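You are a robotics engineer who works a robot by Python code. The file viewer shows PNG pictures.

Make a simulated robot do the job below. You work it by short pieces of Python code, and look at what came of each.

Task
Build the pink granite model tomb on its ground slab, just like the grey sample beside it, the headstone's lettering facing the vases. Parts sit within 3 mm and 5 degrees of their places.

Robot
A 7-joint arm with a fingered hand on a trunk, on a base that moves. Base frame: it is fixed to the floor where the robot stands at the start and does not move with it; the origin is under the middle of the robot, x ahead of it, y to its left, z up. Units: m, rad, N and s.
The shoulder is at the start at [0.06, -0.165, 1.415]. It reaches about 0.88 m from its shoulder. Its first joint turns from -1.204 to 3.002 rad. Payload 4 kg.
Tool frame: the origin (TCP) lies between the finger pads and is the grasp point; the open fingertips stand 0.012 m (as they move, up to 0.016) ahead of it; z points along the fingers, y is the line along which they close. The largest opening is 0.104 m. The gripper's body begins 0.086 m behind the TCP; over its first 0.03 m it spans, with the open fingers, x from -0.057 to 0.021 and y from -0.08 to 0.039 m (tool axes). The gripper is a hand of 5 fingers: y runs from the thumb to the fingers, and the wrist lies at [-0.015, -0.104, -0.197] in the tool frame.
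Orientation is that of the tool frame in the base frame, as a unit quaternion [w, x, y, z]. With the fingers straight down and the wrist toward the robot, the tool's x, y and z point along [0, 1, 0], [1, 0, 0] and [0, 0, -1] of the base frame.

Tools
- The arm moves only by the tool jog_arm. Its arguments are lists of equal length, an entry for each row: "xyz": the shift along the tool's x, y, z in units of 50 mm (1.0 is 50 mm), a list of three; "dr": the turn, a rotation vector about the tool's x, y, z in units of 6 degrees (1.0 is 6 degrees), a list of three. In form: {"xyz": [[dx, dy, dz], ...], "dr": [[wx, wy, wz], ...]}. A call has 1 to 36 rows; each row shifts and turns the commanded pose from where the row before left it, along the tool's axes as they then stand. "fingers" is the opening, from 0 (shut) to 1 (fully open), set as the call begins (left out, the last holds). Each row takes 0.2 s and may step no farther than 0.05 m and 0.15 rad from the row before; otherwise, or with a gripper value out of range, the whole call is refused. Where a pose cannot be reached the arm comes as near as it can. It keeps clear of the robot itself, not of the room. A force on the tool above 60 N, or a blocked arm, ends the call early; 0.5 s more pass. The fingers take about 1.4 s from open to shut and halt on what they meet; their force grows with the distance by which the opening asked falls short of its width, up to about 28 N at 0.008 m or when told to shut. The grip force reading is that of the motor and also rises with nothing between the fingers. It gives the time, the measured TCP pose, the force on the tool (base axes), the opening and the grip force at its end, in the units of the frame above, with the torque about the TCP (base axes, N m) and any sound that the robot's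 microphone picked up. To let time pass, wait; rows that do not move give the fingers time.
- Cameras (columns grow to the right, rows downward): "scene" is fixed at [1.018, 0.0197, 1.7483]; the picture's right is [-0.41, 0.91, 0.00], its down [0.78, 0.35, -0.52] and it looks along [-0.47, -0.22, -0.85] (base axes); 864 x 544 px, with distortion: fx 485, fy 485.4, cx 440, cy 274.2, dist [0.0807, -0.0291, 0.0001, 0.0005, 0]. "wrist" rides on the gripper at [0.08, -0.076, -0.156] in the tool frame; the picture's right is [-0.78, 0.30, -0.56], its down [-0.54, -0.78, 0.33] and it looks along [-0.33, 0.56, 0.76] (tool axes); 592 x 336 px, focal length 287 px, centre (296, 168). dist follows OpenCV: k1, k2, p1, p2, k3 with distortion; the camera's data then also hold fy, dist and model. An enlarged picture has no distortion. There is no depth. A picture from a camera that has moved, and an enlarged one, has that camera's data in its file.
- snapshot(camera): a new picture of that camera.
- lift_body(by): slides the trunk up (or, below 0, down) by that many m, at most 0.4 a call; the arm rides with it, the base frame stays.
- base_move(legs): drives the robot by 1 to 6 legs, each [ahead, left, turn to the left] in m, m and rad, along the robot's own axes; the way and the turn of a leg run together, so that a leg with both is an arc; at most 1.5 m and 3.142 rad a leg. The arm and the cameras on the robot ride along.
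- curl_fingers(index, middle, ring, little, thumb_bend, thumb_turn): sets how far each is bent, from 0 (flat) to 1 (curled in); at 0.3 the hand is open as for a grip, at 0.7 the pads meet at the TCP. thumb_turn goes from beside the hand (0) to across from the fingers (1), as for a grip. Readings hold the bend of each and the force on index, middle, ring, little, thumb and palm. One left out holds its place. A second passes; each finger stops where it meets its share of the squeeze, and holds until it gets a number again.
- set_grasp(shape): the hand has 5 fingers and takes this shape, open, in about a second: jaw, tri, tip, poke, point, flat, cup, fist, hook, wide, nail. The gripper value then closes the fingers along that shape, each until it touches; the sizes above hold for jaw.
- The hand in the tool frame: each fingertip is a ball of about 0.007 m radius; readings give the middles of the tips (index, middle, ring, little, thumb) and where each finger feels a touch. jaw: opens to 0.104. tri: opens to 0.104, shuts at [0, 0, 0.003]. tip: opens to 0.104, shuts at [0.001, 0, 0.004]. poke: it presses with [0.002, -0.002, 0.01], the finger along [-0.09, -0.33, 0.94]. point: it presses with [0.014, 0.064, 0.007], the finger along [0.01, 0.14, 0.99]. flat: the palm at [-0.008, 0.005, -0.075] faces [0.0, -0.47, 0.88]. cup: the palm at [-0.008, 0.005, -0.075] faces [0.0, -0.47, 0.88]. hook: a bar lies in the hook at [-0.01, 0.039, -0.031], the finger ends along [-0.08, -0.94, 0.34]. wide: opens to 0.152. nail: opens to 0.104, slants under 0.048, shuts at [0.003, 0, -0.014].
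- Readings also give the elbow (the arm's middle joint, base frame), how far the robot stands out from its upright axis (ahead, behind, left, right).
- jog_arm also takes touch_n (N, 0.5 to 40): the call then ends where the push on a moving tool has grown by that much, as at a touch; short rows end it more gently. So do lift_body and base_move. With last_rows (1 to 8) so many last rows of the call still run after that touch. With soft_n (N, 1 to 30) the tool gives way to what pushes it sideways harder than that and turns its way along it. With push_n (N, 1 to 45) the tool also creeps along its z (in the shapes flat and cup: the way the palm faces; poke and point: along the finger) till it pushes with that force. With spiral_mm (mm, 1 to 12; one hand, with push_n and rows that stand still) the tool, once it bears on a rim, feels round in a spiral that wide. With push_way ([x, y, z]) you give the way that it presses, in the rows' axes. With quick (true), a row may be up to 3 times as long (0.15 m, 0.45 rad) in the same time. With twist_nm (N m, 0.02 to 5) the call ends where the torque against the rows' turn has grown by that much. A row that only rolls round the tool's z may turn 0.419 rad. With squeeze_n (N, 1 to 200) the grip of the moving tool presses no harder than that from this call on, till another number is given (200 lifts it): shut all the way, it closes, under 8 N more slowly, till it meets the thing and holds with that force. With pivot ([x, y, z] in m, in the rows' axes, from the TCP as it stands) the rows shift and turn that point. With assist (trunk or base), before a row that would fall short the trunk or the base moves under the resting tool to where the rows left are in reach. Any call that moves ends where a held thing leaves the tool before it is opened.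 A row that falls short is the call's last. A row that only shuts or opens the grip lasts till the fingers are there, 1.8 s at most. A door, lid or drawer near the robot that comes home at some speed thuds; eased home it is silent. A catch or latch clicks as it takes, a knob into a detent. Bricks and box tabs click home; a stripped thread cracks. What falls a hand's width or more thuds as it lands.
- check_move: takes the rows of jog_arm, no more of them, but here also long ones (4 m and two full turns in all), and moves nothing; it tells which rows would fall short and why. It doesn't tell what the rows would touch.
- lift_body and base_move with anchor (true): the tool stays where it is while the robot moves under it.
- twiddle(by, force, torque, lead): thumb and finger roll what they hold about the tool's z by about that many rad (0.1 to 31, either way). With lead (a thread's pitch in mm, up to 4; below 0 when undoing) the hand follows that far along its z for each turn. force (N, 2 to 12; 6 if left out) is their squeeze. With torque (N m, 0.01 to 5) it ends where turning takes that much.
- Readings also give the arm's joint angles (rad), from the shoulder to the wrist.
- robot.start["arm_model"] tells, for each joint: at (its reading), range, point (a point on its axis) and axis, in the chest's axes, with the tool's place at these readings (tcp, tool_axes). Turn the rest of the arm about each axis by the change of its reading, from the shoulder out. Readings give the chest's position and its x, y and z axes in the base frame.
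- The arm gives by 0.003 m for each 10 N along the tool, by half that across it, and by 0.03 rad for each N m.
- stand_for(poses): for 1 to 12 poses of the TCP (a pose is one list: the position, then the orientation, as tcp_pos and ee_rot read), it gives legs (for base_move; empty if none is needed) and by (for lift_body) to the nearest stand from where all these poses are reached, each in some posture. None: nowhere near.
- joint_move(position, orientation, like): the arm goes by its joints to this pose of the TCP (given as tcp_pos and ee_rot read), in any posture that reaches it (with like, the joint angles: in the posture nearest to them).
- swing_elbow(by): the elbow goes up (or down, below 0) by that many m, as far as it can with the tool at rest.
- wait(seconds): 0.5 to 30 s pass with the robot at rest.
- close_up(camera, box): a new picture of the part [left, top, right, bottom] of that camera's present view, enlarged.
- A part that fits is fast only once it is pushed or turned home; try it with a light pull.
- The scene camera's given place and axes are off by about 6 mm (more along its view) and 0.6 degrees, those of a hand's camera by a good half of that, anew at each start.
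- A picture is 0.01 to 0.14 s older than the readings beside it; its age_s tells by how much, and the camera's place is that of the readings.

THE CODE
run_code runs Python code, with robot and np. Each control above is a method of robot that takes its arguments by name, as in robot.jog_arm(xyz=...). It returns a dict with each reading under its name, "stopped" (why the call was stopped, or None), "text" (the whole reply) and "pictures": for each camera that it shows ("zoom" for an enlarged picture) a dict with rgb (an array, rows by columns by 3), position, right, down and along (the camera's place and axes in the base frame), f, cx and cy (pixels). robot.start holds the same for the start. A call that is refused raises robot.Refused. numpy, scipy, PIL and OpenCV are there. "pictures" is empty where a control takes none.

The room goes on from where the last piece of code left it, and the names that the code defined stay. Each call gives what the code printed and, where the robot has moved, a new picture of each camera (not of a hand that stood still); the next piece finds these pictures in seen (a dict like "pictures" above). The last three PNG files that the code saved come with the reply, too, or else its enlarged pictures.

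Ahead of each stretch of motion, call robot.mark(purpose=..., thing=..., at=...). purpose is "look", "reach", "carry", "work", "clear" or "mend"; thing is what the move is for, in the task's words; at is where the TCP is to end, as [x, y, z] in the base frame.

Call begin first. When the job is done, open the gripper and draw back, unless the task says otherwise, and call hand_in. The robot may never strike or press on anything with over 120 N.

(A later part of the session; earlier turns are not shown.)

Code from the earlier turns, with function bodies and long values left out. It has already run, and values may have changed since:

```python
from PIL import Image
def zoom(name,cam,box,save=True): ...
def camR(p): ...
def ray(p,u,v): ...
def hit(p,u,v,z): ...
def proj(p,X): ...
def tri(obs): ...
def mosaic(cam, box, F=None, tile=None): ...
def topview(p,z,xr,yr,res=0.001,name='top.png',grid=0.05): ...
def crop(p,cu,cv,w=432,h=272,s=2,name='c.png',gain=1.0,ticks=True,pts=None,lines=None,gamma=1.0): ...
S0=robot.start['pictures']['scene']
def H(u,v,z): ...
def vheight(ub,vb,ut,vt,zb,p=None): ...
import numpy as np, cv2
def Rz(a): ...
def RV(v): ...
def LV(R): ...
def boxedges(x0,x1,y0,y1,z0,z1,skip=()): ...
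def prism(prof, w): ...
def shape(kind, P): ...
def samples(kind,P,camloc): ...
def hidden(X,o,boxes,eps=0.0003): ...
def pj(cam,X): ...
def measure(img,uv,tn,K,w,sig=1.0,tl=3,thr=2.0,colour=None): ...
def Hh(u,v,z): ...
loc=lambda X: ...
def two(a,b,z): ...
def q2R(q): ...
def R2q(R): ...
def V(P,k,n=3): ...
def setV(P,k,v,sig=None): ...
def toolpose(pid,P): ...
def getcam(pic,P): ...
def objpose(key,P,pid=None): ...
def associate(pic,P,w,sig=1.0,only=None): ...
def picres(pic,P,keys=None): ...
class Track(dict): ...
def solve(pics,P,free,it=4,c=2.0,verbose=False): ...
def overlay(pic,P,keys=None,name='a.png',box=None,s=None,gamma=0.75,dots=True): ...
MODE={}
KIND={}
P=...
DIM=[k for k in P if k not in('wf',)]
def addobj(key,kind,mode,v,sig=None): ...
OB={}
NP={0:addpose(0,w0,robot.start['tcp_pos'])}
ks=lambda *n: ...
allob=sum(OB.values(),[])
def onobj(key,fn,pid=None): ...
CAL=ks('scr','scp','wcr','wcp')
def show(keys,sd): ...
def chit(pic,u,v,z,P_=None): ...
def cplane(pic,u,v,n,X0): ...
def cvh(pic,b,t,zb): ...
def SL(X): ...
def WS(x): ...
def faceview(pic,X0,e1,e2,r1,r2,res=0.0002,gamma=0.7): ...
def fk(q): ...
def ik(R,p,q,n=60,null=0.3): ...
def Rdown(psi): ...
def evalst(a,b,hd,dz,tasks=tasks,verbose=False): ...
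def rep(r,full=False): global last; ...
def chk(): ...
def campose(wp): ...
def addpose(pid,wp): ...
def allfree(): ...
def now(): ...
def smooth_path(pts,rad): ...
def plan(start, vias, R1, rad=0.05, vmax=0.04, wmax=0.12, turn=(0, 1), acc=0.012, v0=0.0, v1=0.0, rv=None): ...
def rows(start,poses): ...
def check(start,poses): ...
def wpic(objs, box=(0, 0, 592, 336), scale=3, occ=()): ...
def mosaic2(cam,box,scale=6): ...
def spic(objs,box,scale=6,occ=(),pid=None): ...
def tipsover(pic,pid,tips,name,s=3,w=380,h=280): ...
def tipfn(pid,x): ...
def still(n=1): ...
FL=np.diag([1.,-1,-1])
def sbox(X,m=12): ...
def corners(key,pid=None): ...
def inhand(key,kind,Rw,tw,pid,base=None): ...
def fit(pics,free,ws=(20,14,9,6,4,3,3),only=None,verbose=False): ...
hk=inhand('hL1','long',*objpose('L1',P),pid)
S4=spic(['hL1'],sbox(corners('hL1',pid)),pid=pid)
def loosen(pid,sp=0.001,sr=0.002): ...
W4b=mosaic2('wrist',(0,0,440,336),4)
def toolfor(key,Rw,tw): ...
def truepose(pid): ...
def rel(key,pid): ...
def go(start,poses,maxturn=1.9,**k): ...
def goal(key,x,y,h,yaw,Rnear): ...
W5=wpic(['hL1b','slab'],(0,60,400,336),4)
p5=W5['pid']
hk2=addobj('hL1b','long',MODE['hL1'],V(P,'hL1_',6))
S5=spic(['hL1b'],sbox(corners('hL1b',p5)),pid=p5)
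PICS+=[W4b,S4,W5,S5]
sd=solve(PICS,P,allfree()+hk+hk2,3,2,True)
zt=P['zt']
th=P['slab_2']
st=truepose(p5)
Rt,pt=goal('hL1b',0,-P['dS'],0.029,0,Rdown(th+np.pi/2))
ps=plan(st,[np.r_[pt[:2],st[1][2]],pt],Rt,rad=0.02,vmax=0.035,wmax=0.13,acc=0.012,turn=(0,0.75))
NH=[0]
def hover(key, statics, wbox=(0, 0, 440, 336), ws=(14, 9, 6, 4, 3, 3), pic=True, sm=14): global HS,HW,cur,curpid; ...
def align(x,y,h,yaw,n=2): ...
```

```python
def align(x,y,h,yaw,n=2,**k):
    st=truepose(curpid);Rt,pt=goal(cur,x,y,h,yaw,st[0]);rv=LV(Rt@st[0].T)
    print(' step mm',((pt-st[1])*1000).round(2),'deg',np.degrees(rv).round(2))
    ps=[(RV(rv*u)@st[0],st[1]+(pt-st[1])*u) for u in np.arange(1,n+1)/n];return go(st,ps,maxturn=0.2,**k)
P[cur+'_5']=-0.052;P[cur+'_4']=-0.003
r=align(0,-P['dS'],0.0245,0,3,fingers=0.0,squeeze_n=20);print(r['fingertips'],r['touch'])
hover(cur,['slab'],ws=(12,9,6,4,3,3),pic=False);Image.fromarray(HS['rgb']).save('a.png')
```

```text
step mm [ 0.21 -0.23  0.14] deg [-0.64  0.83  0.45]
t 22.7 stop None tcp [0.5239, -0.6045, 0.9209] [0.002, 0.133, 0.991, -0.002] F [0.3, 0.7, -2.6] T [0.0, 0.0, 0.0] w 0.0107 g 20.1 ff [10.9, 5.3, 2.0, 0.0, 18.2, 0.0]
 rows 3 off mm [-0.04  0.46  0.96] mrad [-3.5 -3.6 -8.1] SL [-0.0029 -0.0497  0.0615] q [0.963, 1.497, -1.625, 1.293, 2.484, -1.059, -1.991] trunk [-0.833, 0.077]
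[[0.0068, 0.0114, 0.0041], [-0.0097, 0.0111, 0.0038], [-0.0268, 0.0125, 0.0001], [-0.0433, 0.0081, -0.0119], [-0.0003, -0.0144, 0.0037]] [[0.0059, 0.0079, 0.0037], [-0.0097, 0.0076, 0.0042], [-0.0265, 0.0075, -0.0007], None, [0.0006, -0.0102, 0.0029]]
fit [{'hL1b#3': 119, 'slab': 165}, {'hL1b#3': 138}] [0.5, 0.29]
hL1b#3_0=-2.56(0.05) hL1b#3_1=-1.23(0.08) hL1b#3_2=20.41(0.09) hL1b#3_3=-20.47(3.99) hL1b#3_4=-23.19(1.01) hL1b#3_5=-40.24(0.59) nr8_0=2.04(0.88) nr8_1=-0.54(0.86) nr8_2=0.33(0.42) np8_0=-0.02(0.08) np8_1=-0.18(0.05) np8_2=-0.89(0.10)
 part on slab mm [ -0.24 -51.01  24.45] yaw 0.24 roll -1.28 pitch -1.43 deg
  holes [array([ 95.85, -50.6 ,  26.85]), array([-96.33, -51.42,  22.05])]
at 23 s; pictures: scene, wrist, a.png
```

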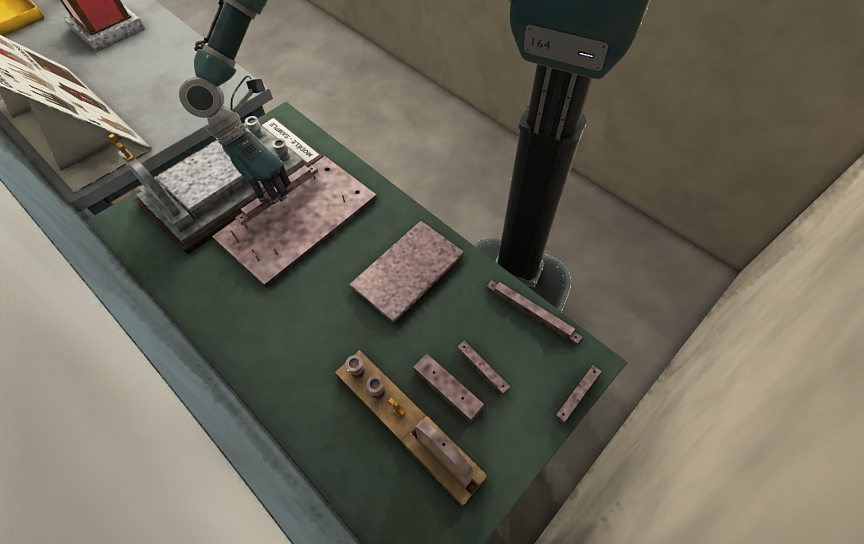

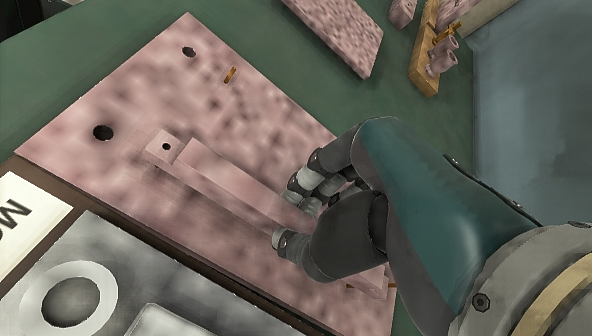

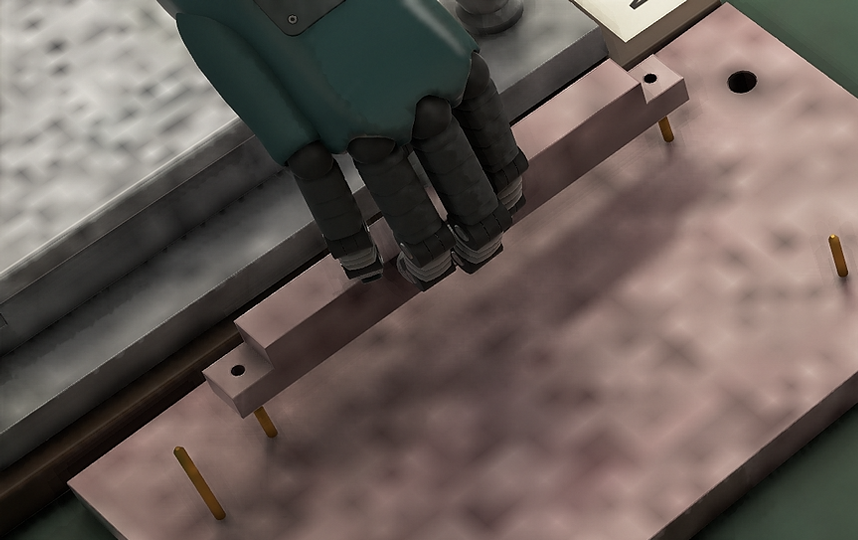

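```python
def insert(x,y,yaw,h1=-0.001,touch=5,step=0.003,lev=(0.3,0.8),last_step=0.0015,**k):
    st=truepose(curpid);Rt,pt=goal(cur,x,y,h1,yaw,st[0]);rv=LV(Rt@st[0].T)
    Ro,to=objpose(cur,P,curpid);tg=WS([x,y,P['sH']+h1]);Dz=to[2]-tg[2]
    zs=[];z=0
    while z<Dz-1e-5:
        z=min(Dz,z+(last_step if (Dz-z<0.0045 or z<0.002) else step));zs.append(z)
    ps=[];v=V(P,cur+'_',6)
    for i,z in enumerate(zs):
        u=z/Dz;a=np.clip((u-lev[0])/(lev[1]-lev[0]),0,1);b=min(1,(i+1)/1.)
        R=RV([rv[0]*a,rv[1]*a,rv[2]*b])@st[0];o=np.r_[to[:2]+(tg-to)[:2]*b,to[2]-z];ps.append((R,o-R@v[:3]))
    return go(st,ps,maxturn=0.2,touch_n=touch,**k)
r=insert(0,-P['dS'],0)
hover(cur,['slab'],ws=(14,9,6,4,3,3))
```

```text
t 25.4 stop None tcp [0.5225, -0.6039, 0.8964] [-0.009, 0.135, 0.991, 0.009] F [2.4, -2.2, 1.4] T [0.03, 0.01, -0.01] w 0.0105 g 19.8 ff [11.2, 5.3, 1.7, 0.0, 19.0, 0.0]
 rows 11 off mm [-0.26  1.69  0.35] mrad [-2.1  0.6  0.6] SL [-0.0029 -0.0488  0.0356] q [0.915, 1.431, -1.634, 1.196, 2.546, -1.077, -2.051] trunk [-0.833, 0.077]
fit [{'hL1b#4': 114, 'slab': 144}, {'hL1b#4': 133}] [0.37, 0.38]
hL1b#4_0=-2.75(0.05) hL1b#4_1=-1.47(0.09) hL1b#4_2=20.03(0.10) hL1b#4_3=-23.78(4.20) hL1b#4_4=-23.26(1.02) hL1b#4_5=-40.45(0.64) nr9_0=1.06(0.87) nr9_1=0.21(0.87) nr9_2=-0.21(0.47) np9_0=-0.08(0.06) np9_1=-0.87(0.05) np9_2=0.78(0.13)
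 part on slab mm [ -0.37 -50.66   0.5 ] yaw 0.01 roll -0.26 pitch 0.02 deg
  holes [array([ 95.75, -50.64,   0.47]), array([-96.49, -50.68,   0.53])]
at 25 s; pictures: scene, wrist, a.png, b.png
```

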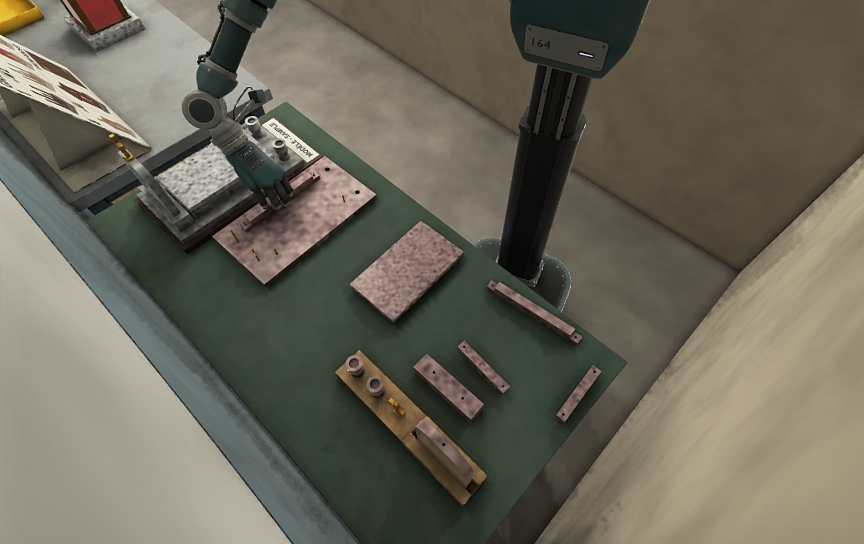

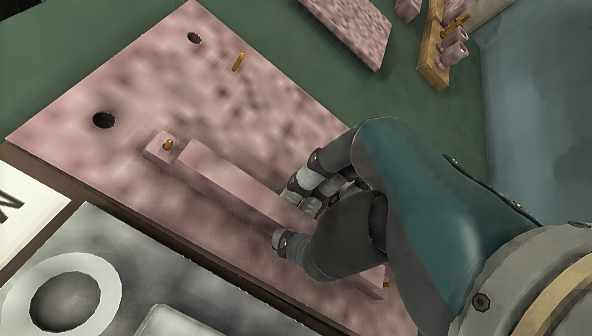

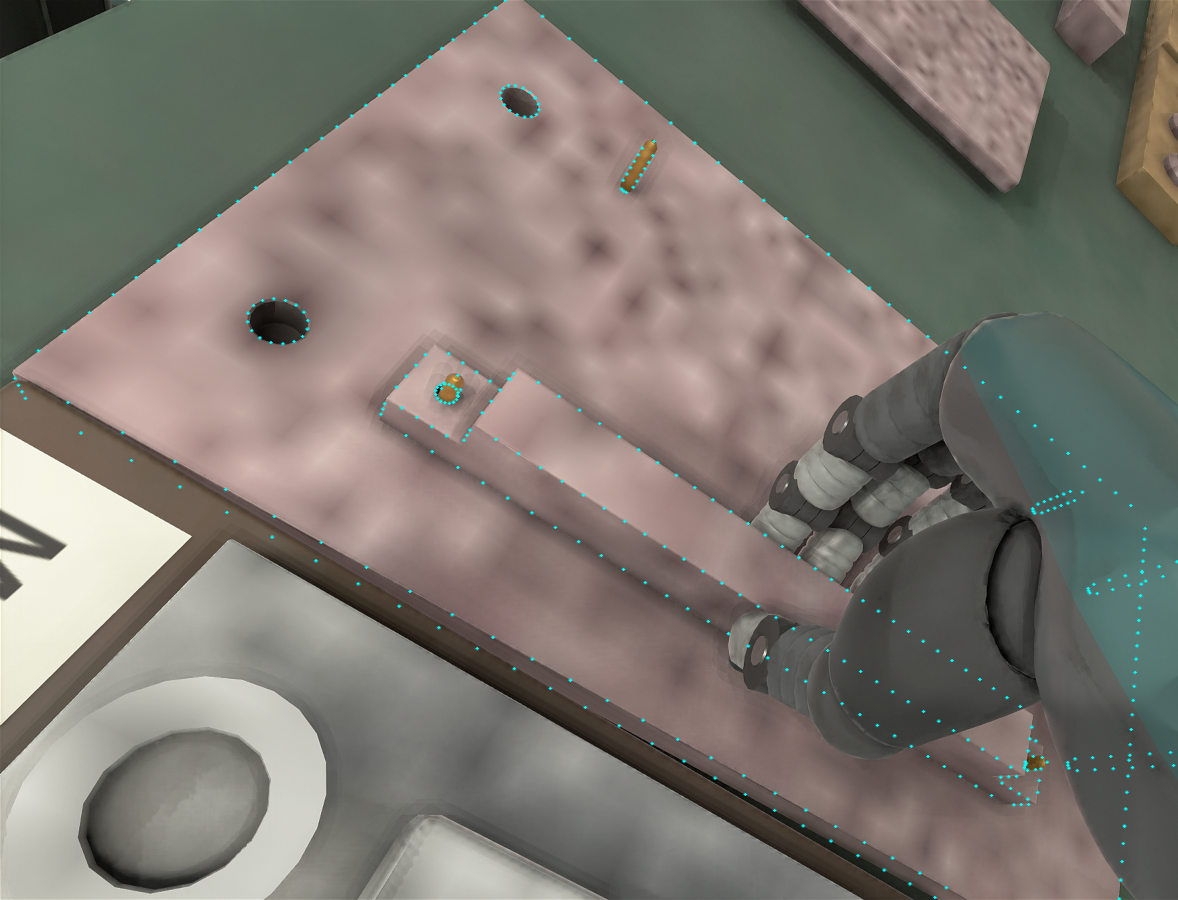

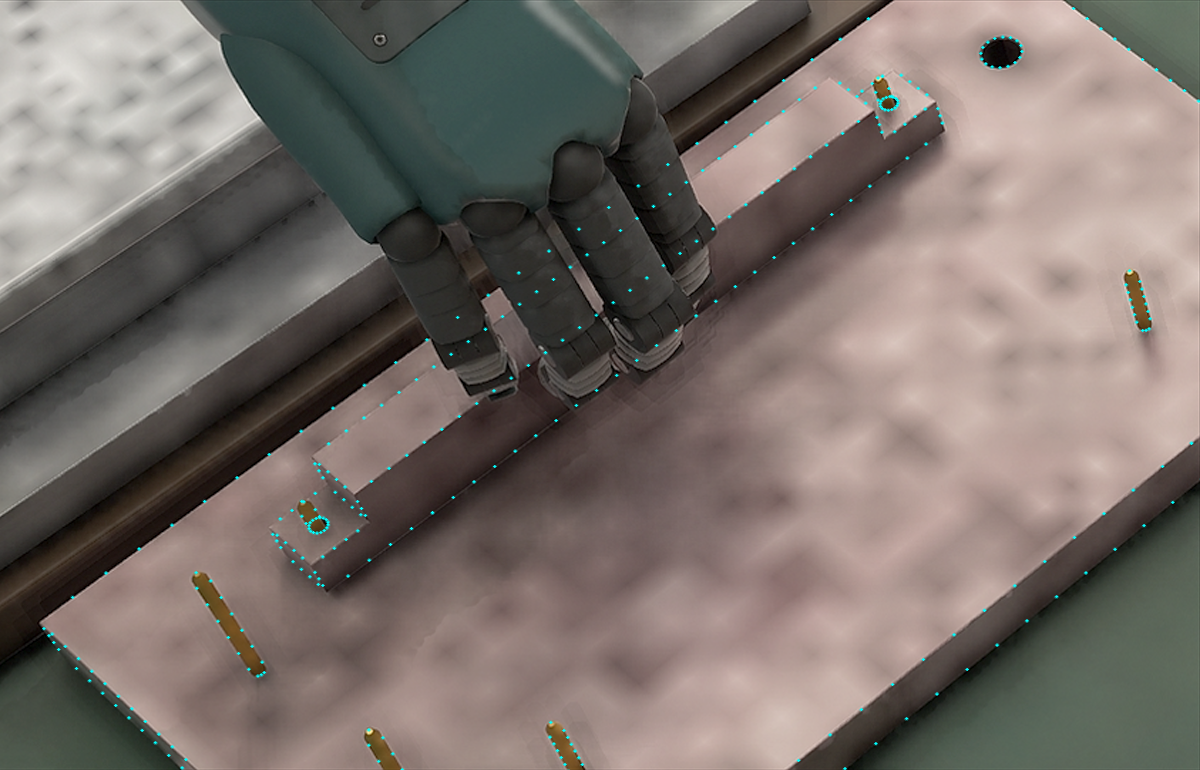

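```python
OB['Lr']=addobj('Lr','long',('on','slab'),[0,-P['dS'],0,0,0,0])
def graspfor(key,v,Rnear):
    Ro,to=objpose(key,P);c=[]
    for k in(0,np.pi):
        R=Ro@Rz(k)@(v[0]@RV(v[2])).T;c.append((R,to-R@np.array(v[1])))
    return min(c,key=lambda a:np.linalg.norm(LV(a[0]@Rnear.T)))
KG=(FL,[-0.002,-0.001,0.0192],[0,0,-0.045])
Rg,g=graspfor('L2',KG,Rdown(th));print(SL(g))
st=truepose(curpid)
robot.mark(purpose='clear',thing='first long kerb',at=(st[1]+[0,0,0.05]).tolist())
r=rep(robot.jog_arm(**still(1),fingers=0.42))
robot.mark(purpose='reach',thing='second long kerb',at=g.tolist())
pre=g+[0,0,0.03];zc=zt+0.105
ps=plan(st,[np.r_[st[1][:2],zc],np.r_[pre[:2],zc],pre],Rg,rad=[0.05,0.08],vmax=0.045,acc=0.012,turn=(0.08,0.9))
r=go(st,ps);print(SL(r['elbow']))
```

```text
[-0.1608  0.5389  0.0192]
t 27.9 stop None tcp [0.5243, -0.6031, 0.8972] [-0.01, 0.134, 0.991, 0.01] F [0.0, -0.3, 0.1] T [0.03, -0.02, 0.01] w 0.0421 g 0.1 ff [0.1, 0.0, 0.0, 0.0, 0.1, 0.1]
t 33.0 stop None tcp [0.5501, 0.007, 0.9053] [0.001, 0.765, 0.644, -0.003] F [0.5, 0.4, 0.7] T [-0.04, 0.01, 0.02] w 0.0422 g 0.0 ff [0.0, 0.1, 0.1, 0.1, 0.1, 0.1]
 rows 20 off mm [-4.31  1.49 -4.61] mrad [-3.3  1.8  4.4] SL [-0.1654  0.539   0.0446] q [0.696, 0.143, -1.534, 1.845, 0.063, -1.812, 1.676] trunk [-0.833, 0.077]
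[-0.1644  0.2115  0.2177]
at 33 s; pictures: scene, wrist
```

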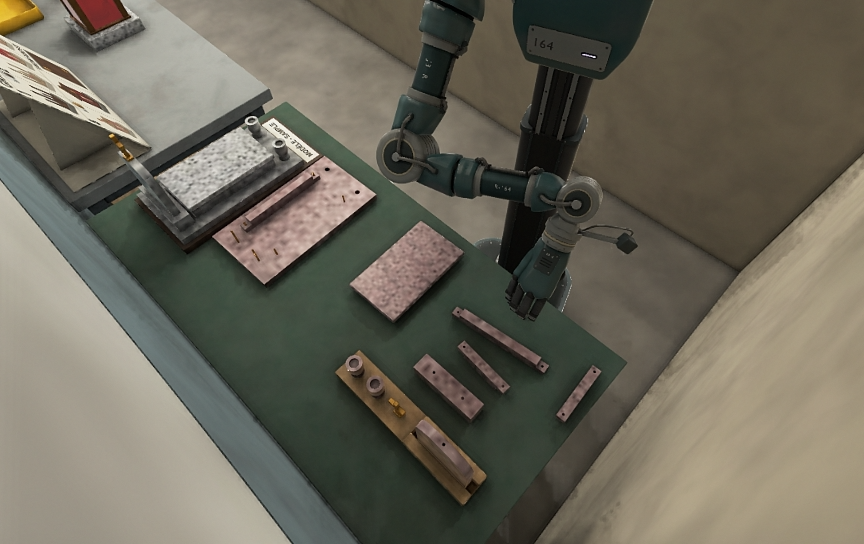

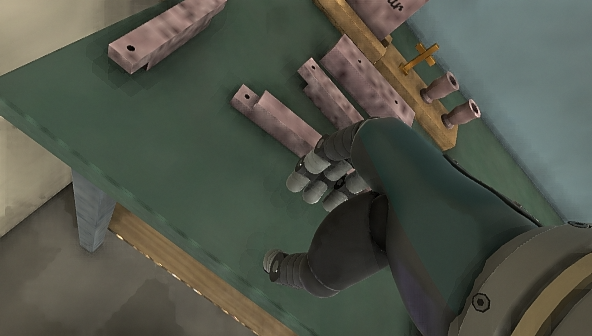

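```python
print(last['text'])
M1=spic(['slab','Lr','L2','S1','S2','PL','CV'],(200,145,615,510),4)
old={k:V(P,k+'_') for k in('slab','L2','S1','S2','PL','CV')}
def s2m(pic,u,v):
    o,d=ray(S0,u,v);return proj(pic,o+d)[0]
c=s2m(M1,520,365);crop(M1,c[0],c[1],900,640,1.3,'a.png',gamma=0.7);
```

```text
time_s: 33.0
tcp_pos: [0.5501, 0.007, 0.9053]
ee_rot: [0.001, 0.765, 0.644, -0.003]
contact_force: [0.5, 0.4, 0.7]
torque: [-0.04, 0.01, 0.02]
gripper_width: 0.0422
grip_force: 0.0
shape: jaw
bend: [0.53, 0.53, 0.53, 0.53, 0.54, 1.0]
finger forces: [0.0, 0.1, 0.1, 0.1, 0.1, 0.1]
fingertips: [[0.0067, 0.029, 0.0036], [-0.01, 0.0289, 0.004], [-0.0258, 0.0295, 0.0003], [-0.0435, 0.0315, -0.012], [0.0005, -0.0295, 0.0029]]
joint angles: [0.696, 0.143, -1.534, 1.845, 0.063, -1.812, 1.676]
elbow: [0.4494, -0.306, 1.0783]
joints allow a turn about the tool's z of: [0.349, -1.745]
trunk travel left (down, up): [-0.833, 0.077]
robot x, y, heading: [0.1691, -0.1133, -0.001]
stands out: [0.443, 0.24, 0.24, 0.25]
chest position: [0.1734, -0.1138, 1.3389]
chest axes: [[1.0, -0.0025, -0.0019], [0.0025, 1.0, 0.0009], [0.0019, -0.0009, 1.0]]
at 33 s; pictures: a.png
```

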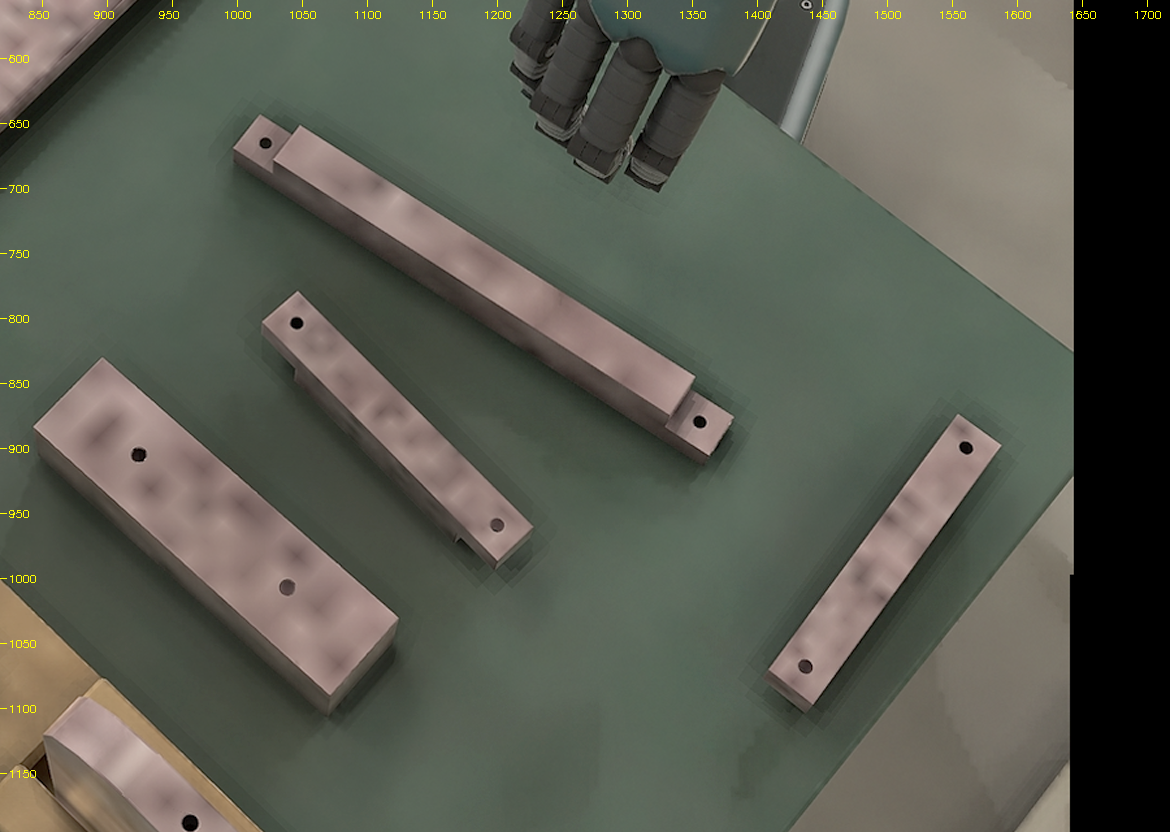

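```python
A,B=chit(M1,1021.5,665.5,zt+P['km']),chit(M1,1355.5,879.5,zt+P['km']);m=(A+B)/2
OB['L2b']=addobj('L2b','long',('table',),[m[0],m[1],np.arctan2((B-A)[1],(B-A)[0])])
M1['objs']=['slab','Lr','L2b','S1','S2','PL','CV']
def recheck(pics,keys,extra=[],ws=(6,4,3,3)):
    Pold=dict(P);fr=sum([OB[k] for k in keys],[]);sd=fit(pics,fr+extra,ws)
    for k in keys: print(' ',k,'moved mm/mrad',np.array([(P[a]-Pold[a])*1000 for a in OB[k]]).round(2),'SL',SL(objpose(k,P)[1]).round(4))
    return Pold
W6=wpic(['L2b','S1','S2','PL'],(90,0,440,200),4);loosen(W6['pid'],0.0008,0.002)
Po=recheck([M1],M1['objs'])
for k in('slab','S1','S2','PL','CV'):
    for a in OB[k]: P[a]=Po[a]
sd=fit([W6,M1],NP[W6['pid']]+OB['L2b'],(10,6,4,3,3));show(NP[W6['pid']]+OB['L2b'],sd)
print(SL(objpose('L2',P)[1]),SL(objpose('L2b',P)[1]),np.degrees(P['L2b_2']-P['L2_2']))
overlay(W6,P,None,'a.png');
R,t=objpose('L2b',P);print('S1 corners in L2b frame',((corners('S1')-t)@R)[:8:2].round(4))
```

```text
fit [{'slab': 250, 'Lr': 169, 'L2b': 144, 'S1': 102, 'S2': 149, 'PL': 116, 'CV': 159}] [0.16]
  slab moved mm/mrad [ 0.   -0.02 -0.08] SL [0. 0. 0.]
  Lr moved mm/mrad [-0.14  1.3   1.03 16.46 -3.68  3.81] SL [-0.0001 -0.0498  0.0167]
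  L2b moved mm/mrad [-0.   -0.09 -1.17] SL [-0.0692  0.5238  0.    ]
  S1 moved mm/mrad [-0.02 -0.02 -0.29] SL [-0.0015  0.5391  0.    ]
  S2 moved mm/mrad [ 0.02  0.   -0.07] SL [-0.0785  0.6976  0.    ]
  PL moved mm/mrad [ 0.05  0.   -0.53] SL [0.0707 0.5155 0.    ]
  CV moved mm/mrad [-0.09  0.09 -1.19] SL [-0.0641  0.2839  0.    ]
fit [{'L2b': 89, 'S1': 91, 'S2': 111, 'PL': 138}, {'slab': 248, 'Lr': 168, 'L2b': 145, 'S1': 103, 'S2': 148, 'PL': 117, 'CV': 156}] [0.36, 0.16]
nr10_0=-1.13(0.74) nr10_1=0.38(0.90) nr10_2=0.12(0.59) np10_0=1.20(0.11) np10_1=1.08(0.11) np10_2=-0.33(0.20) L2b_0=635.55(0.06) L2b_1=-37.75(0.06) L2b_2=1365.25(0.77)
[-0.1616  0.5368  0.    ] [-0.0691  0.5238  0.    ] 0.9526220362069162
S1 corners in L2b frame [[-0.0525 -0.0653  0.0117]
 [-0.0488 -0.0477  0.0117]
 [ 0.0651 -0.0902  0.0117]
 [ 0.0688 -0.0726  0.0117]]
at 33 s; pictures: a.png
```

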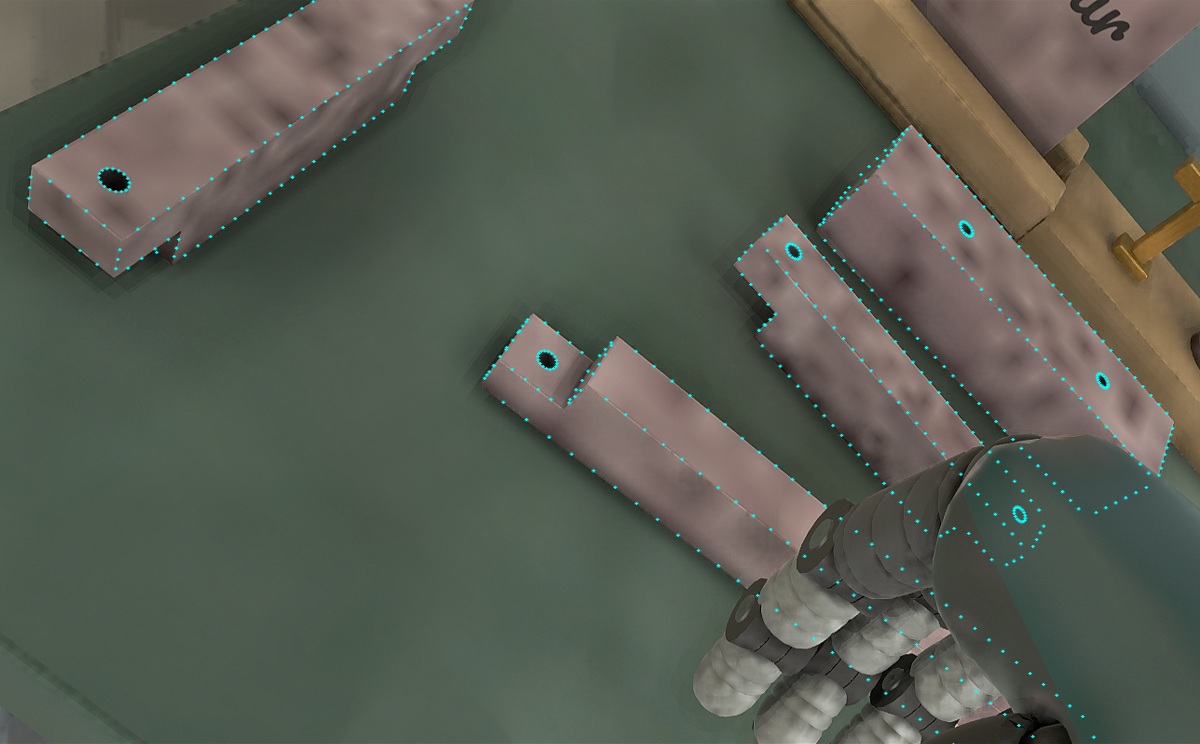

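```python
setV(P,'Lr_',[0,-P['dS']+0.0003,0,0,0,0])
st=truepose(W6['pid']);Rg,g=graspfor('L2b',KG,st[0])
robot.mark(purpose='reach',thing='second long kerb',at=g.tolist())
ps=plan(st,[np.r_[g[:2],zt+0.052],g],Rg,rad=0.014,vmax=0.03,acc=0.01,turn=(0,0.7))
r=go(st,ps,fingers=0.38)
def pinspect(key,others,box=(90,0,440,336)):
    global cur,curpid,HW
    HW=wpic([key]+others,box,4);curpid=HW['pid'];loosen(curpid,0.0008,0.002)
    fit([HW],NP[curpid],(10,6,4,3));R,t=truepose(curpid);Ro,to=objpose(key,P)
    print('part in tool',(R.T@(to-t)*1000).round(2),'np',(V(P,'np%s_'%curpid)*1000).round(2));overlay(HW,P,None,'a.png')
pinspect('L2b',['S1','S2','PL'])
```

```text
t 35.0 stop None tcp [0.6383, -0.0394, 0.8804] [-0.003, 0.762, 0.647, 0.001] F [-0.5, 0.2, -0.6] T [0.03, 0.06, 0.03] w 0.0394 g 0.2 ff [0.1, 0.0, 0.0, 0.0, 0.1, 0.0]
 rows 8 off mm [ 1.66 -2.69  1.41] mrad [ 5.8  1.  -3. ] SL [-0.066   0.5238  0.0206] q [0.764, 0.264, -1.457, 1.702, 0.143, -1.548, 1.574] trunk [-0.833, 0.077]
fit [{'L2b': 123, 'S1': 71, 'S2': 31, 'PL': 94}] [0.31]
part in tool [-0.26 -3.14 20.81] np [0.18 0.48 0.2 ]
at 35 s; pictures: scene, wrist, a.png
```

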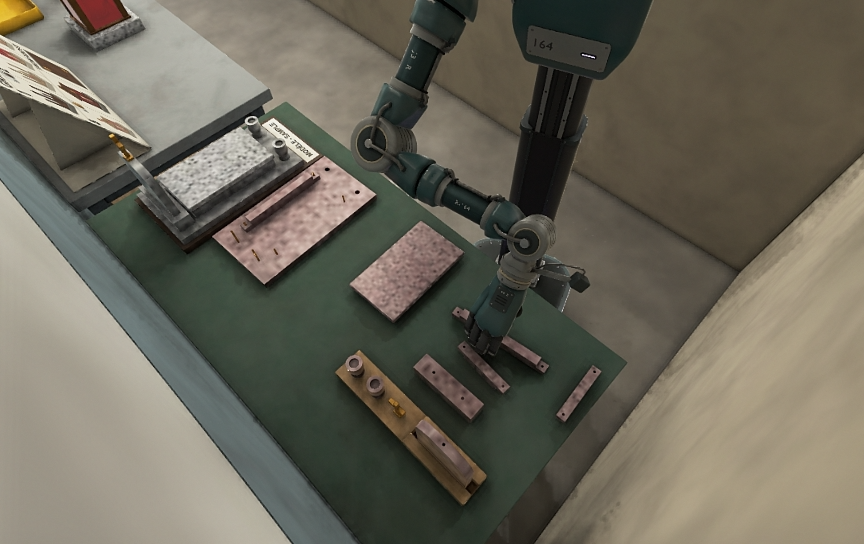

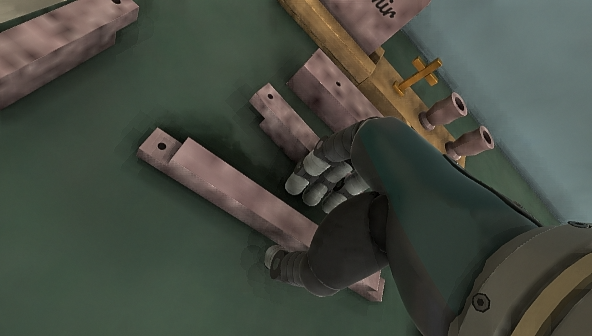

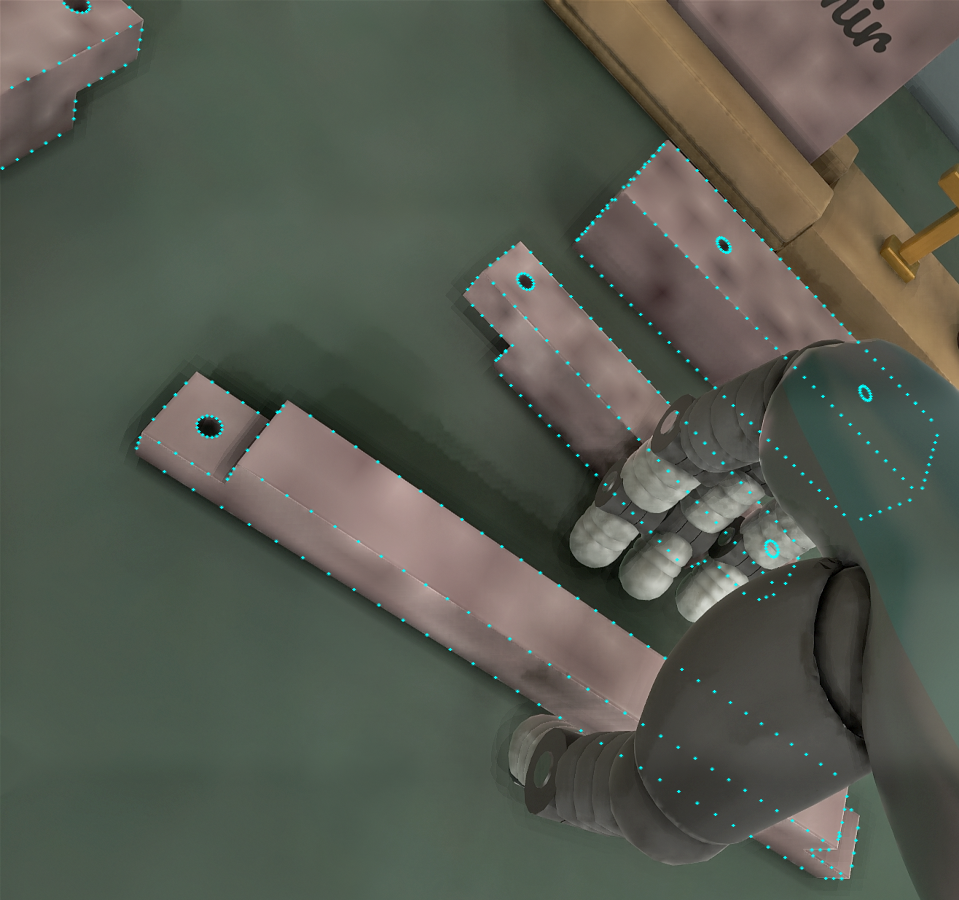

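```python
def close_on(key,G,sq=20,n=5,f=0.0):
    st=truepose(curpid);Rg,g=graspfor(key,G,st[0]);print('step',((g-st[1])*1000).round(2),np.degrees(LV(Rg@st[0].T)).round(2))
    r=go(st,[(Rg,g)]*n,fingers=f,squeeze_n=sq,maxturn=0.1);print(r['touch']);return r
close_on('L2b',KG)
addobj('hL2','long',('hand',FL),KG[1]+KG[2])
hover('hL2',['S1','S2','PL'],wbox=(90,0,440,336),pic=False);overlay(HW,P,None,'a.png');
```

```text
step [-1.84  2.21 -1.61] [-0.37 -0.02  0.22]
t 36.5 stop None tcp [0.6359, -0.0355, 0.8795] [0.0, 0.76, 0.65, -0.001] F [-1.1, -0.4, 0.0] T [0.02, 0.02, 0.02] w 0.014 g 18.2 ff [0.0, 0.4, 0.9, 0.0, 1.9, 0.1]
 rows 5 off mm [-1.12  1.78  0.43] mrad [ 0.8 -1.8  5.8] SL [-0.07    0.5272  0.0196] q [0.764, 0.255, -1.464, 1.7, 0.138, -1.552, 1.571] trunk [-0.833, 0.077]
[None, [-0.011, 0.0039, 0.0041], [-0.0273, 0.0031, 0.0007], None, [0.0006, -0.0149, 0.0028]]
fit [{'hL2#5': 37, 'S1': 73, 'S2': 31, 'PL': 93}, {'hL2#5': 122}] [0.41, 0.24]
hL2#5_0=-2.35(0.07) hL2#5_1=-3.23(0.13) hL2#5_2=17.09(0.18) hL2#5_3=-4.89(6.13) hL2#5_4=-23.13(1.58) hL2#5_5=-58.58(0.84) nr12_0=-2.26(0.81) nr12_1=0.87(1.07) nr12_2=-1.33(0.68) np12_0=0.69(0.10) np12_1=-0.89(0.07) np12_2=0.50(0.14)
 part on slab mm [-71.92 523.77 -12.68] yaw 95.50 roll -0.31 pitch -1.26 deg
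  holes [array([-81.13, 619.42, -10.56]), array([-62.71, 428.11, -14.81])]
at 36 s; pictures: scene, wrist, a.png
```

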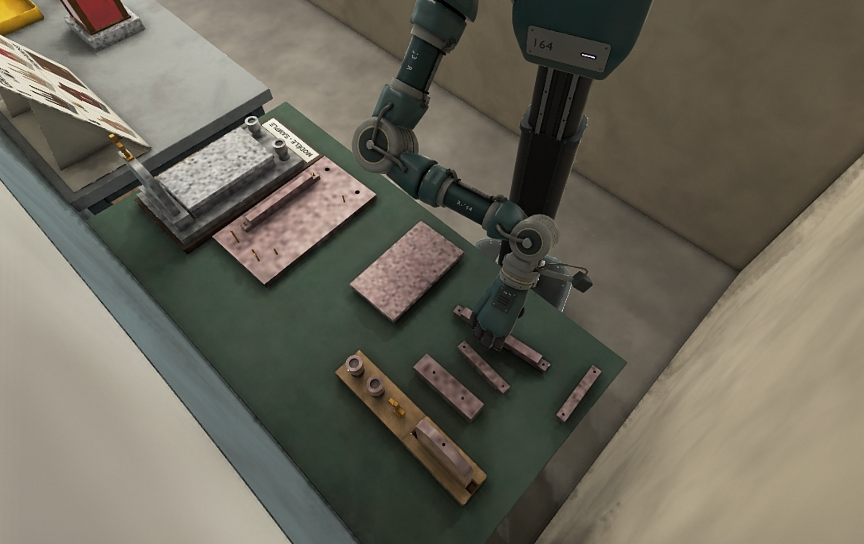

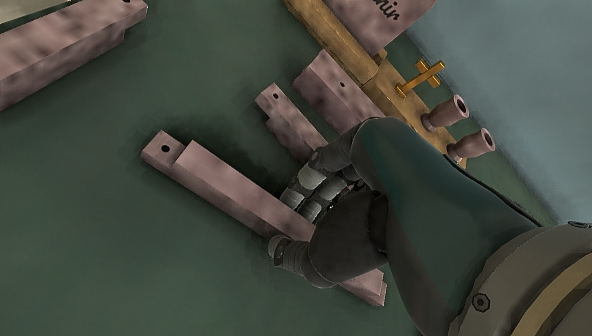

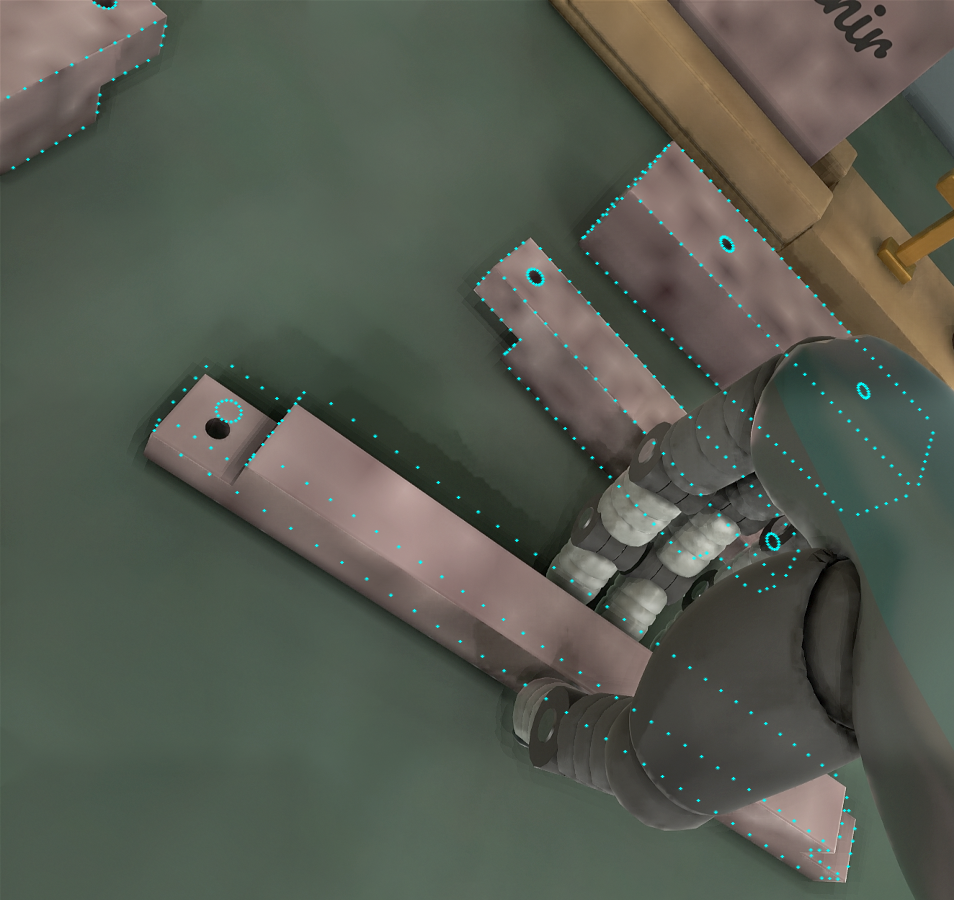

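```python
r=rep(robot.jog_arm(**still(1),fingers=0.0));print(r['touch'])
def holepts(pic,key,rad_mm=9):
    cam=getcam(pic,P);R,t=objpose(key,P,pic.get('pid'));C=shape(KIND[key],P)[1];out=[];boxes=[(R,t,b) for b in shape(KIND[key],P)[3]]
    g=pic['rgb'].astype(np.float32).mean(2)
    for x,y,z,r in C:
        X=R@[x,y,z]+t
        if hidden(X[None],cam[1],boxes)[0]: continue
        uv=pj(cam,X)[0];pxm=cam[2]/((X-cam[1])@cam[0][:,2]);rr=r*pxm*0.85;w=int(rad_mm*1e-3*pxm+3*rr)
        l,tp=int(uv[0])-w,int(uv[1])-w
        if l<0 or tp<0 or l+2*w>=g.shape[1] or tp+2*w>=g.shape[0]: continue
        sub=g[tp:tp+2*w,l:l+2*w];col=pic['rgb'][tp:tp+2*w,l:l+2*w].astype(np.float32)
        inner=cv2.GaussianBlur(sub,(0,0),rr*0.45);ring=np.full_like(sub,255);pk=np.full_like(sub,255)
        gs=cv2.GaussianBlur(sub,(0,0),1.5);ps_=cv2.GaussianBlur(col[...,0]-col[...,1],(0,0),1.5)
        for a in np.arange(8)*np.pi/4:
            sh=(int(round(1.7*rr*np.sin(a))),int(round(1.7*rr*np.cos(a))));ring=np.minimum(ring,np.roll(gs,sh,(0,1)));pk=np.minimum(pk,np.roll(ps_,sh,(0,1)))
        sc=(ring-inner)*(pk>5);m=int(2*rr);sc[:m]=sc[-m:]=0;sc[:,:m]=sc[:,-m:]=0
        i,j=np.unravel_index(sc.argmax(),sc.shape)
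        if sc[i,j]>22: out.append((onobj(key,lambda P,q=(x,y,z):q,pic.get('pid')),np.array([l+j+.5,tp+i+.5]),1.0))
    return out
def hover(key,statics,wbox=(0,0,440,336),ws=(7,5,4,3,3),pic=True,sm=14):
    global cur,curpid,HW,HS
    NH[0]+=1;k=key.split('#')[0]+'#%d'%NH[0];hk=addobj(k,KIND[key],MODE[key],V(P,key+'_',6),[0.003]*3+[0.04]*3)
    HW=wpic([k]+statics,wbox,4);pid=HW['pid'];loosen(pid,0.0008,0.002)
    HS=spic([k],sbox(corners(k,pid),sm),pid=pid,occ=statics)
    if statics: fit([HW],NP[pid],(10,6,4),only=statics)
    HW['pts']=holepts(HW,k);HS['pts']=holepts(HS,k);print('holes found',len(HW['pts']),len(HS['pts']))
    solve([HW,HS],P,hk,4,200);HW['pts']=[];HS['pts']=[]
    if len(shape(KIND[k],P)[1])==0: ws=(20,14,10)+tuple(ws)
    sd=fit([HW,HS],hk+NP[pid],ws);show(hk+NP[pid],sd);rel(k,pid);cur,curpid=k,pid
    HS['objs']=[k]+statics;a=overlay(HW,P,None,None);b=overlay(HS,P,None,None);HS['objs']=[k]
    if pic: Image.fromarray(a).save('a.png');Image.fromarray(b).save('b.png')
    else:
        a=cv2.resize(a,None,fx=560/a.shape[0],fy=560/a.shape[0],interpolation=cv2.INTER_AREA);b=cv2.resize(b,None,fx=560/b.shape[0],fy=560/b.shape[0],interpolation=cv2.INTER_AREA);Image.fromarray(np.hstack([a,b])).save('a.png')
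hover('hL2',['S1','S2','PL'],wbox=(90,0,440,336),pic=False)
```

```text
t 37.2 stop None tcp [0.6358, -0.0357, 0.8791] [0.0, 0.76, 0.65, -0.001] F [-0.5, -0.4, 0.7] T [0.03, 0.01, 0.02] w 0.0103 g 20.0 ff [11.2, 5.4, 3.2, 0.1, 19.6, 0.0]
[[0.0073, 0.0071, 0.0036], [-0.0104, 0.0053, 0.0038], [-0.0273, 0.0024, -0.0004], None, [0.0007, -0.0127, 0.0026]]
fit [{'S1': 73, 'S2': 27, 'PL': 94}] [0.3]
holes found 1 2
fit [{'hL2#6': 119, 'S1': 73, 'S2': 27, 'PL': 92}, {'hL2#6': 121}] [0.32, 0.14]
hL2#6_0=-2.26(0.05) hL2#6_1=-2.91(0.09) hL2#6_2=19.22(0.12) hL2#6_3=3.59(3.86) hL2#6_4=0.10(1.22) hL2#6_5=-103.90(0.64) nr13_0=-0.44(0.82) nr13_1=-0.11(0.99) nr13_2=0.50(0.66) np13_0=0.79(0.09) np13_1=-1.03(0.07) np13_2=0.03(0.12)
 part on slab mm [-71.48 523.64 -15.7 ] yaw 93.02 roll 0.09 pitch -0.07 deg
  holes [array([-76.55, 619.63, -15.58]), array([-66.41, 427.65, -15.83])]
at 37 s; pictures: scene, wrist, a.png
```

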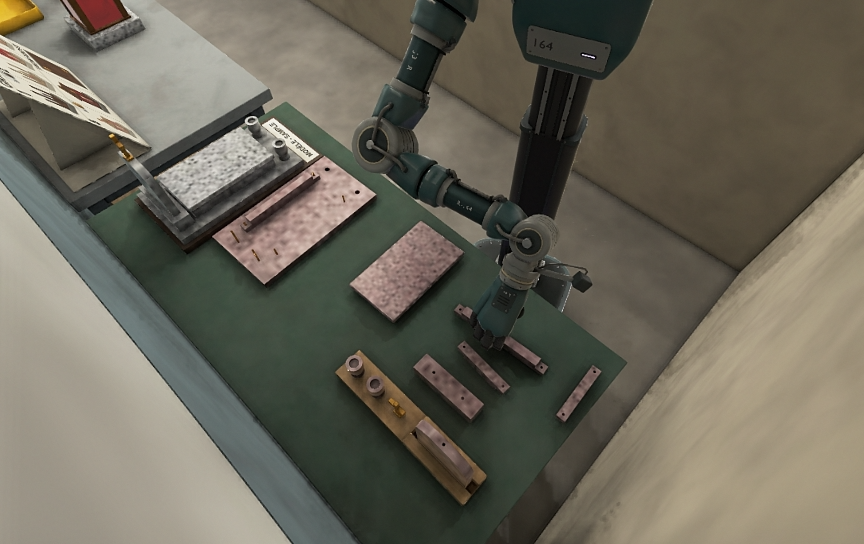

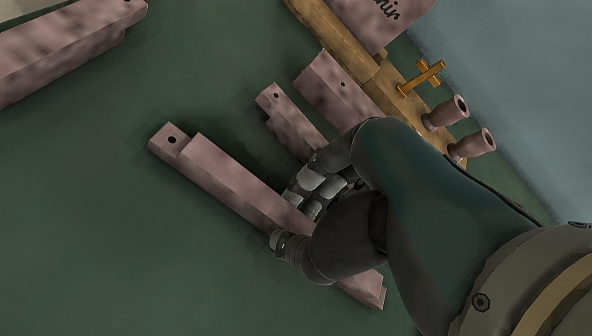

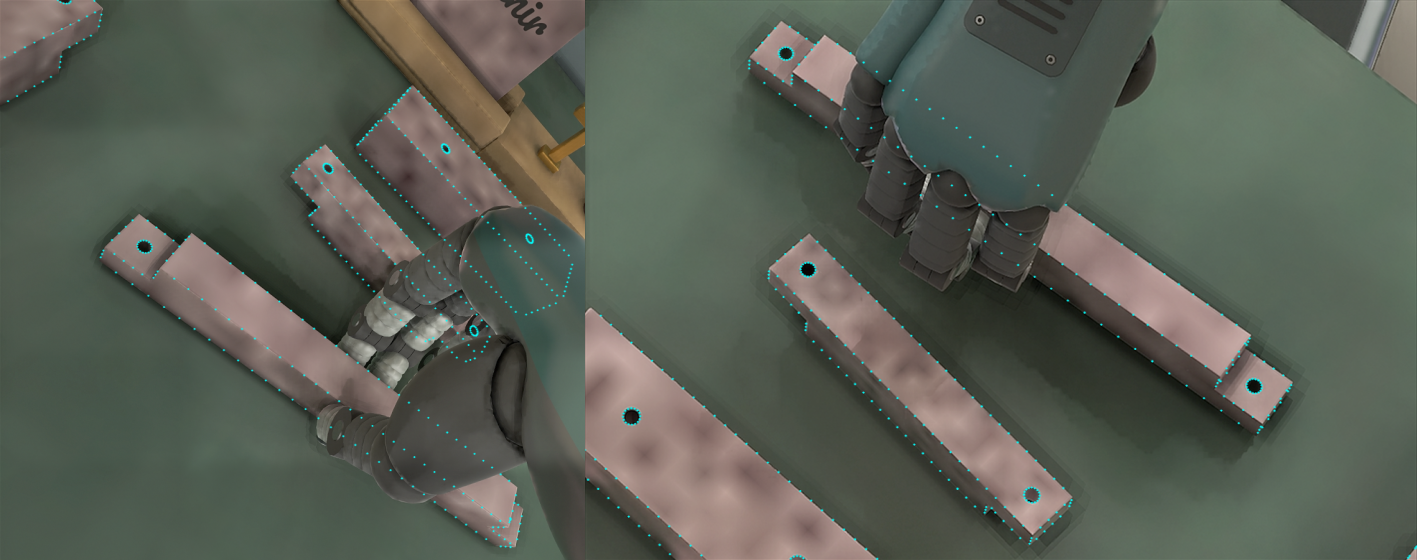

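```python
def cmdoff(st):
    # how far the robot's own commanded pose lies from st
    tips=np.array(last['fingertips'])@st[0].T+st[1];o=[]
    for k in range(4):
        d=np.ones(3)*k*0.00025;c=robot.check_move(**rows(st,[(st[0],st[1]+d)]))
        o.append((np.array(c['fingertips at the last pose, as now bent (base frame)'])-d-tips).mean(0))
    return np.mean(o,0)
st=truepose(curpid);co=cmdoff(st);print('commanded - true',(co*1000).round(2))
Rt,pt=goal(cur,0,P['dS'],0.031,0,Rdown(th+np.pi/2));print(SL(pt),np.degrees(LV(Rt@st[0].T)))
zc=zt+0.10
robot.mark(purpose='carry',thing='second long kerb',at=(pt-[0,0,0.031]).tolist())
pc=pt-co
ps=plan(st,[np.r_[st[1][:2],zc],np.r_[pc[:2],zc],pc],Rt,rad=[0.05,0.03],vmax=0.04,acc=0.010,turn=(0.1,0.85))
r=go(st,ps)
hover(cur,['slab','Lr'],pic=False);st=truepose(curpid);print('commanded - true',(cmdoff(st)*1000).round(2))
```

```text
commanded - true [-0.66  0.06  0.21]
[-0.0025  0.0537  0.0659] [-0.025  -0.1209 86.9777]
t 42.4 stop None tcp [0.5543, -0.5041, 0.9309] [-0.002, 0.103, 0.995, 0.0] F [0.2, -0.1, -1.3] T [0.04, 0.0, -0.01] w 0.009 g 19.9 ff [10.6, 5.6, 3.1, 0.0, 19.2, 0.1]
 rows 21 off mm [-2.16 -0.2   3.53] mrad [-4.6  4.8 -0.8] SL [-0.0039  0.053   0.0693] q [0.904, 1.456, -1.471, 1.548, 2.276, -0.946, -1.707] trunk [-0.833, 0.077]
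fit [{'slab': 75, 'Lr': 48}] [0.58]
holes found 1 2
fit [{'hL2#7': 121, 'slab': 78, 'Lr': 48}, {'hL2#7': 144}] [0.37, 0.69]
hL2#7_0=-3.08(0.05) hL2#7_1=-3.32(0.07) hL2#7_2=20.29(0.08) hL2#7_3=10.32(3.99) hL2#7_4=17.23(0.90) hL2#7_5=-88.10(0.52) nr14_0=0.68(1.43) nr14_1=0.39(0.81) nr14_2=1.09(0.33) np14_0=-0.06(0.07) np14_1=0.19(0.07) np14_2=0.60(0.09)
 part on slab mm [-0.69 50.1  33.85] yaw -179.07 roll 0.64 pitch 0.78 deg
  holes [array([-96.79,  48.54,  32.54]), array([95.41, 51.66, 35.16])]
commanded - true [-0.09  0.24 -1.44]
at 42 s; pictures: scene, wrist, a.png
```

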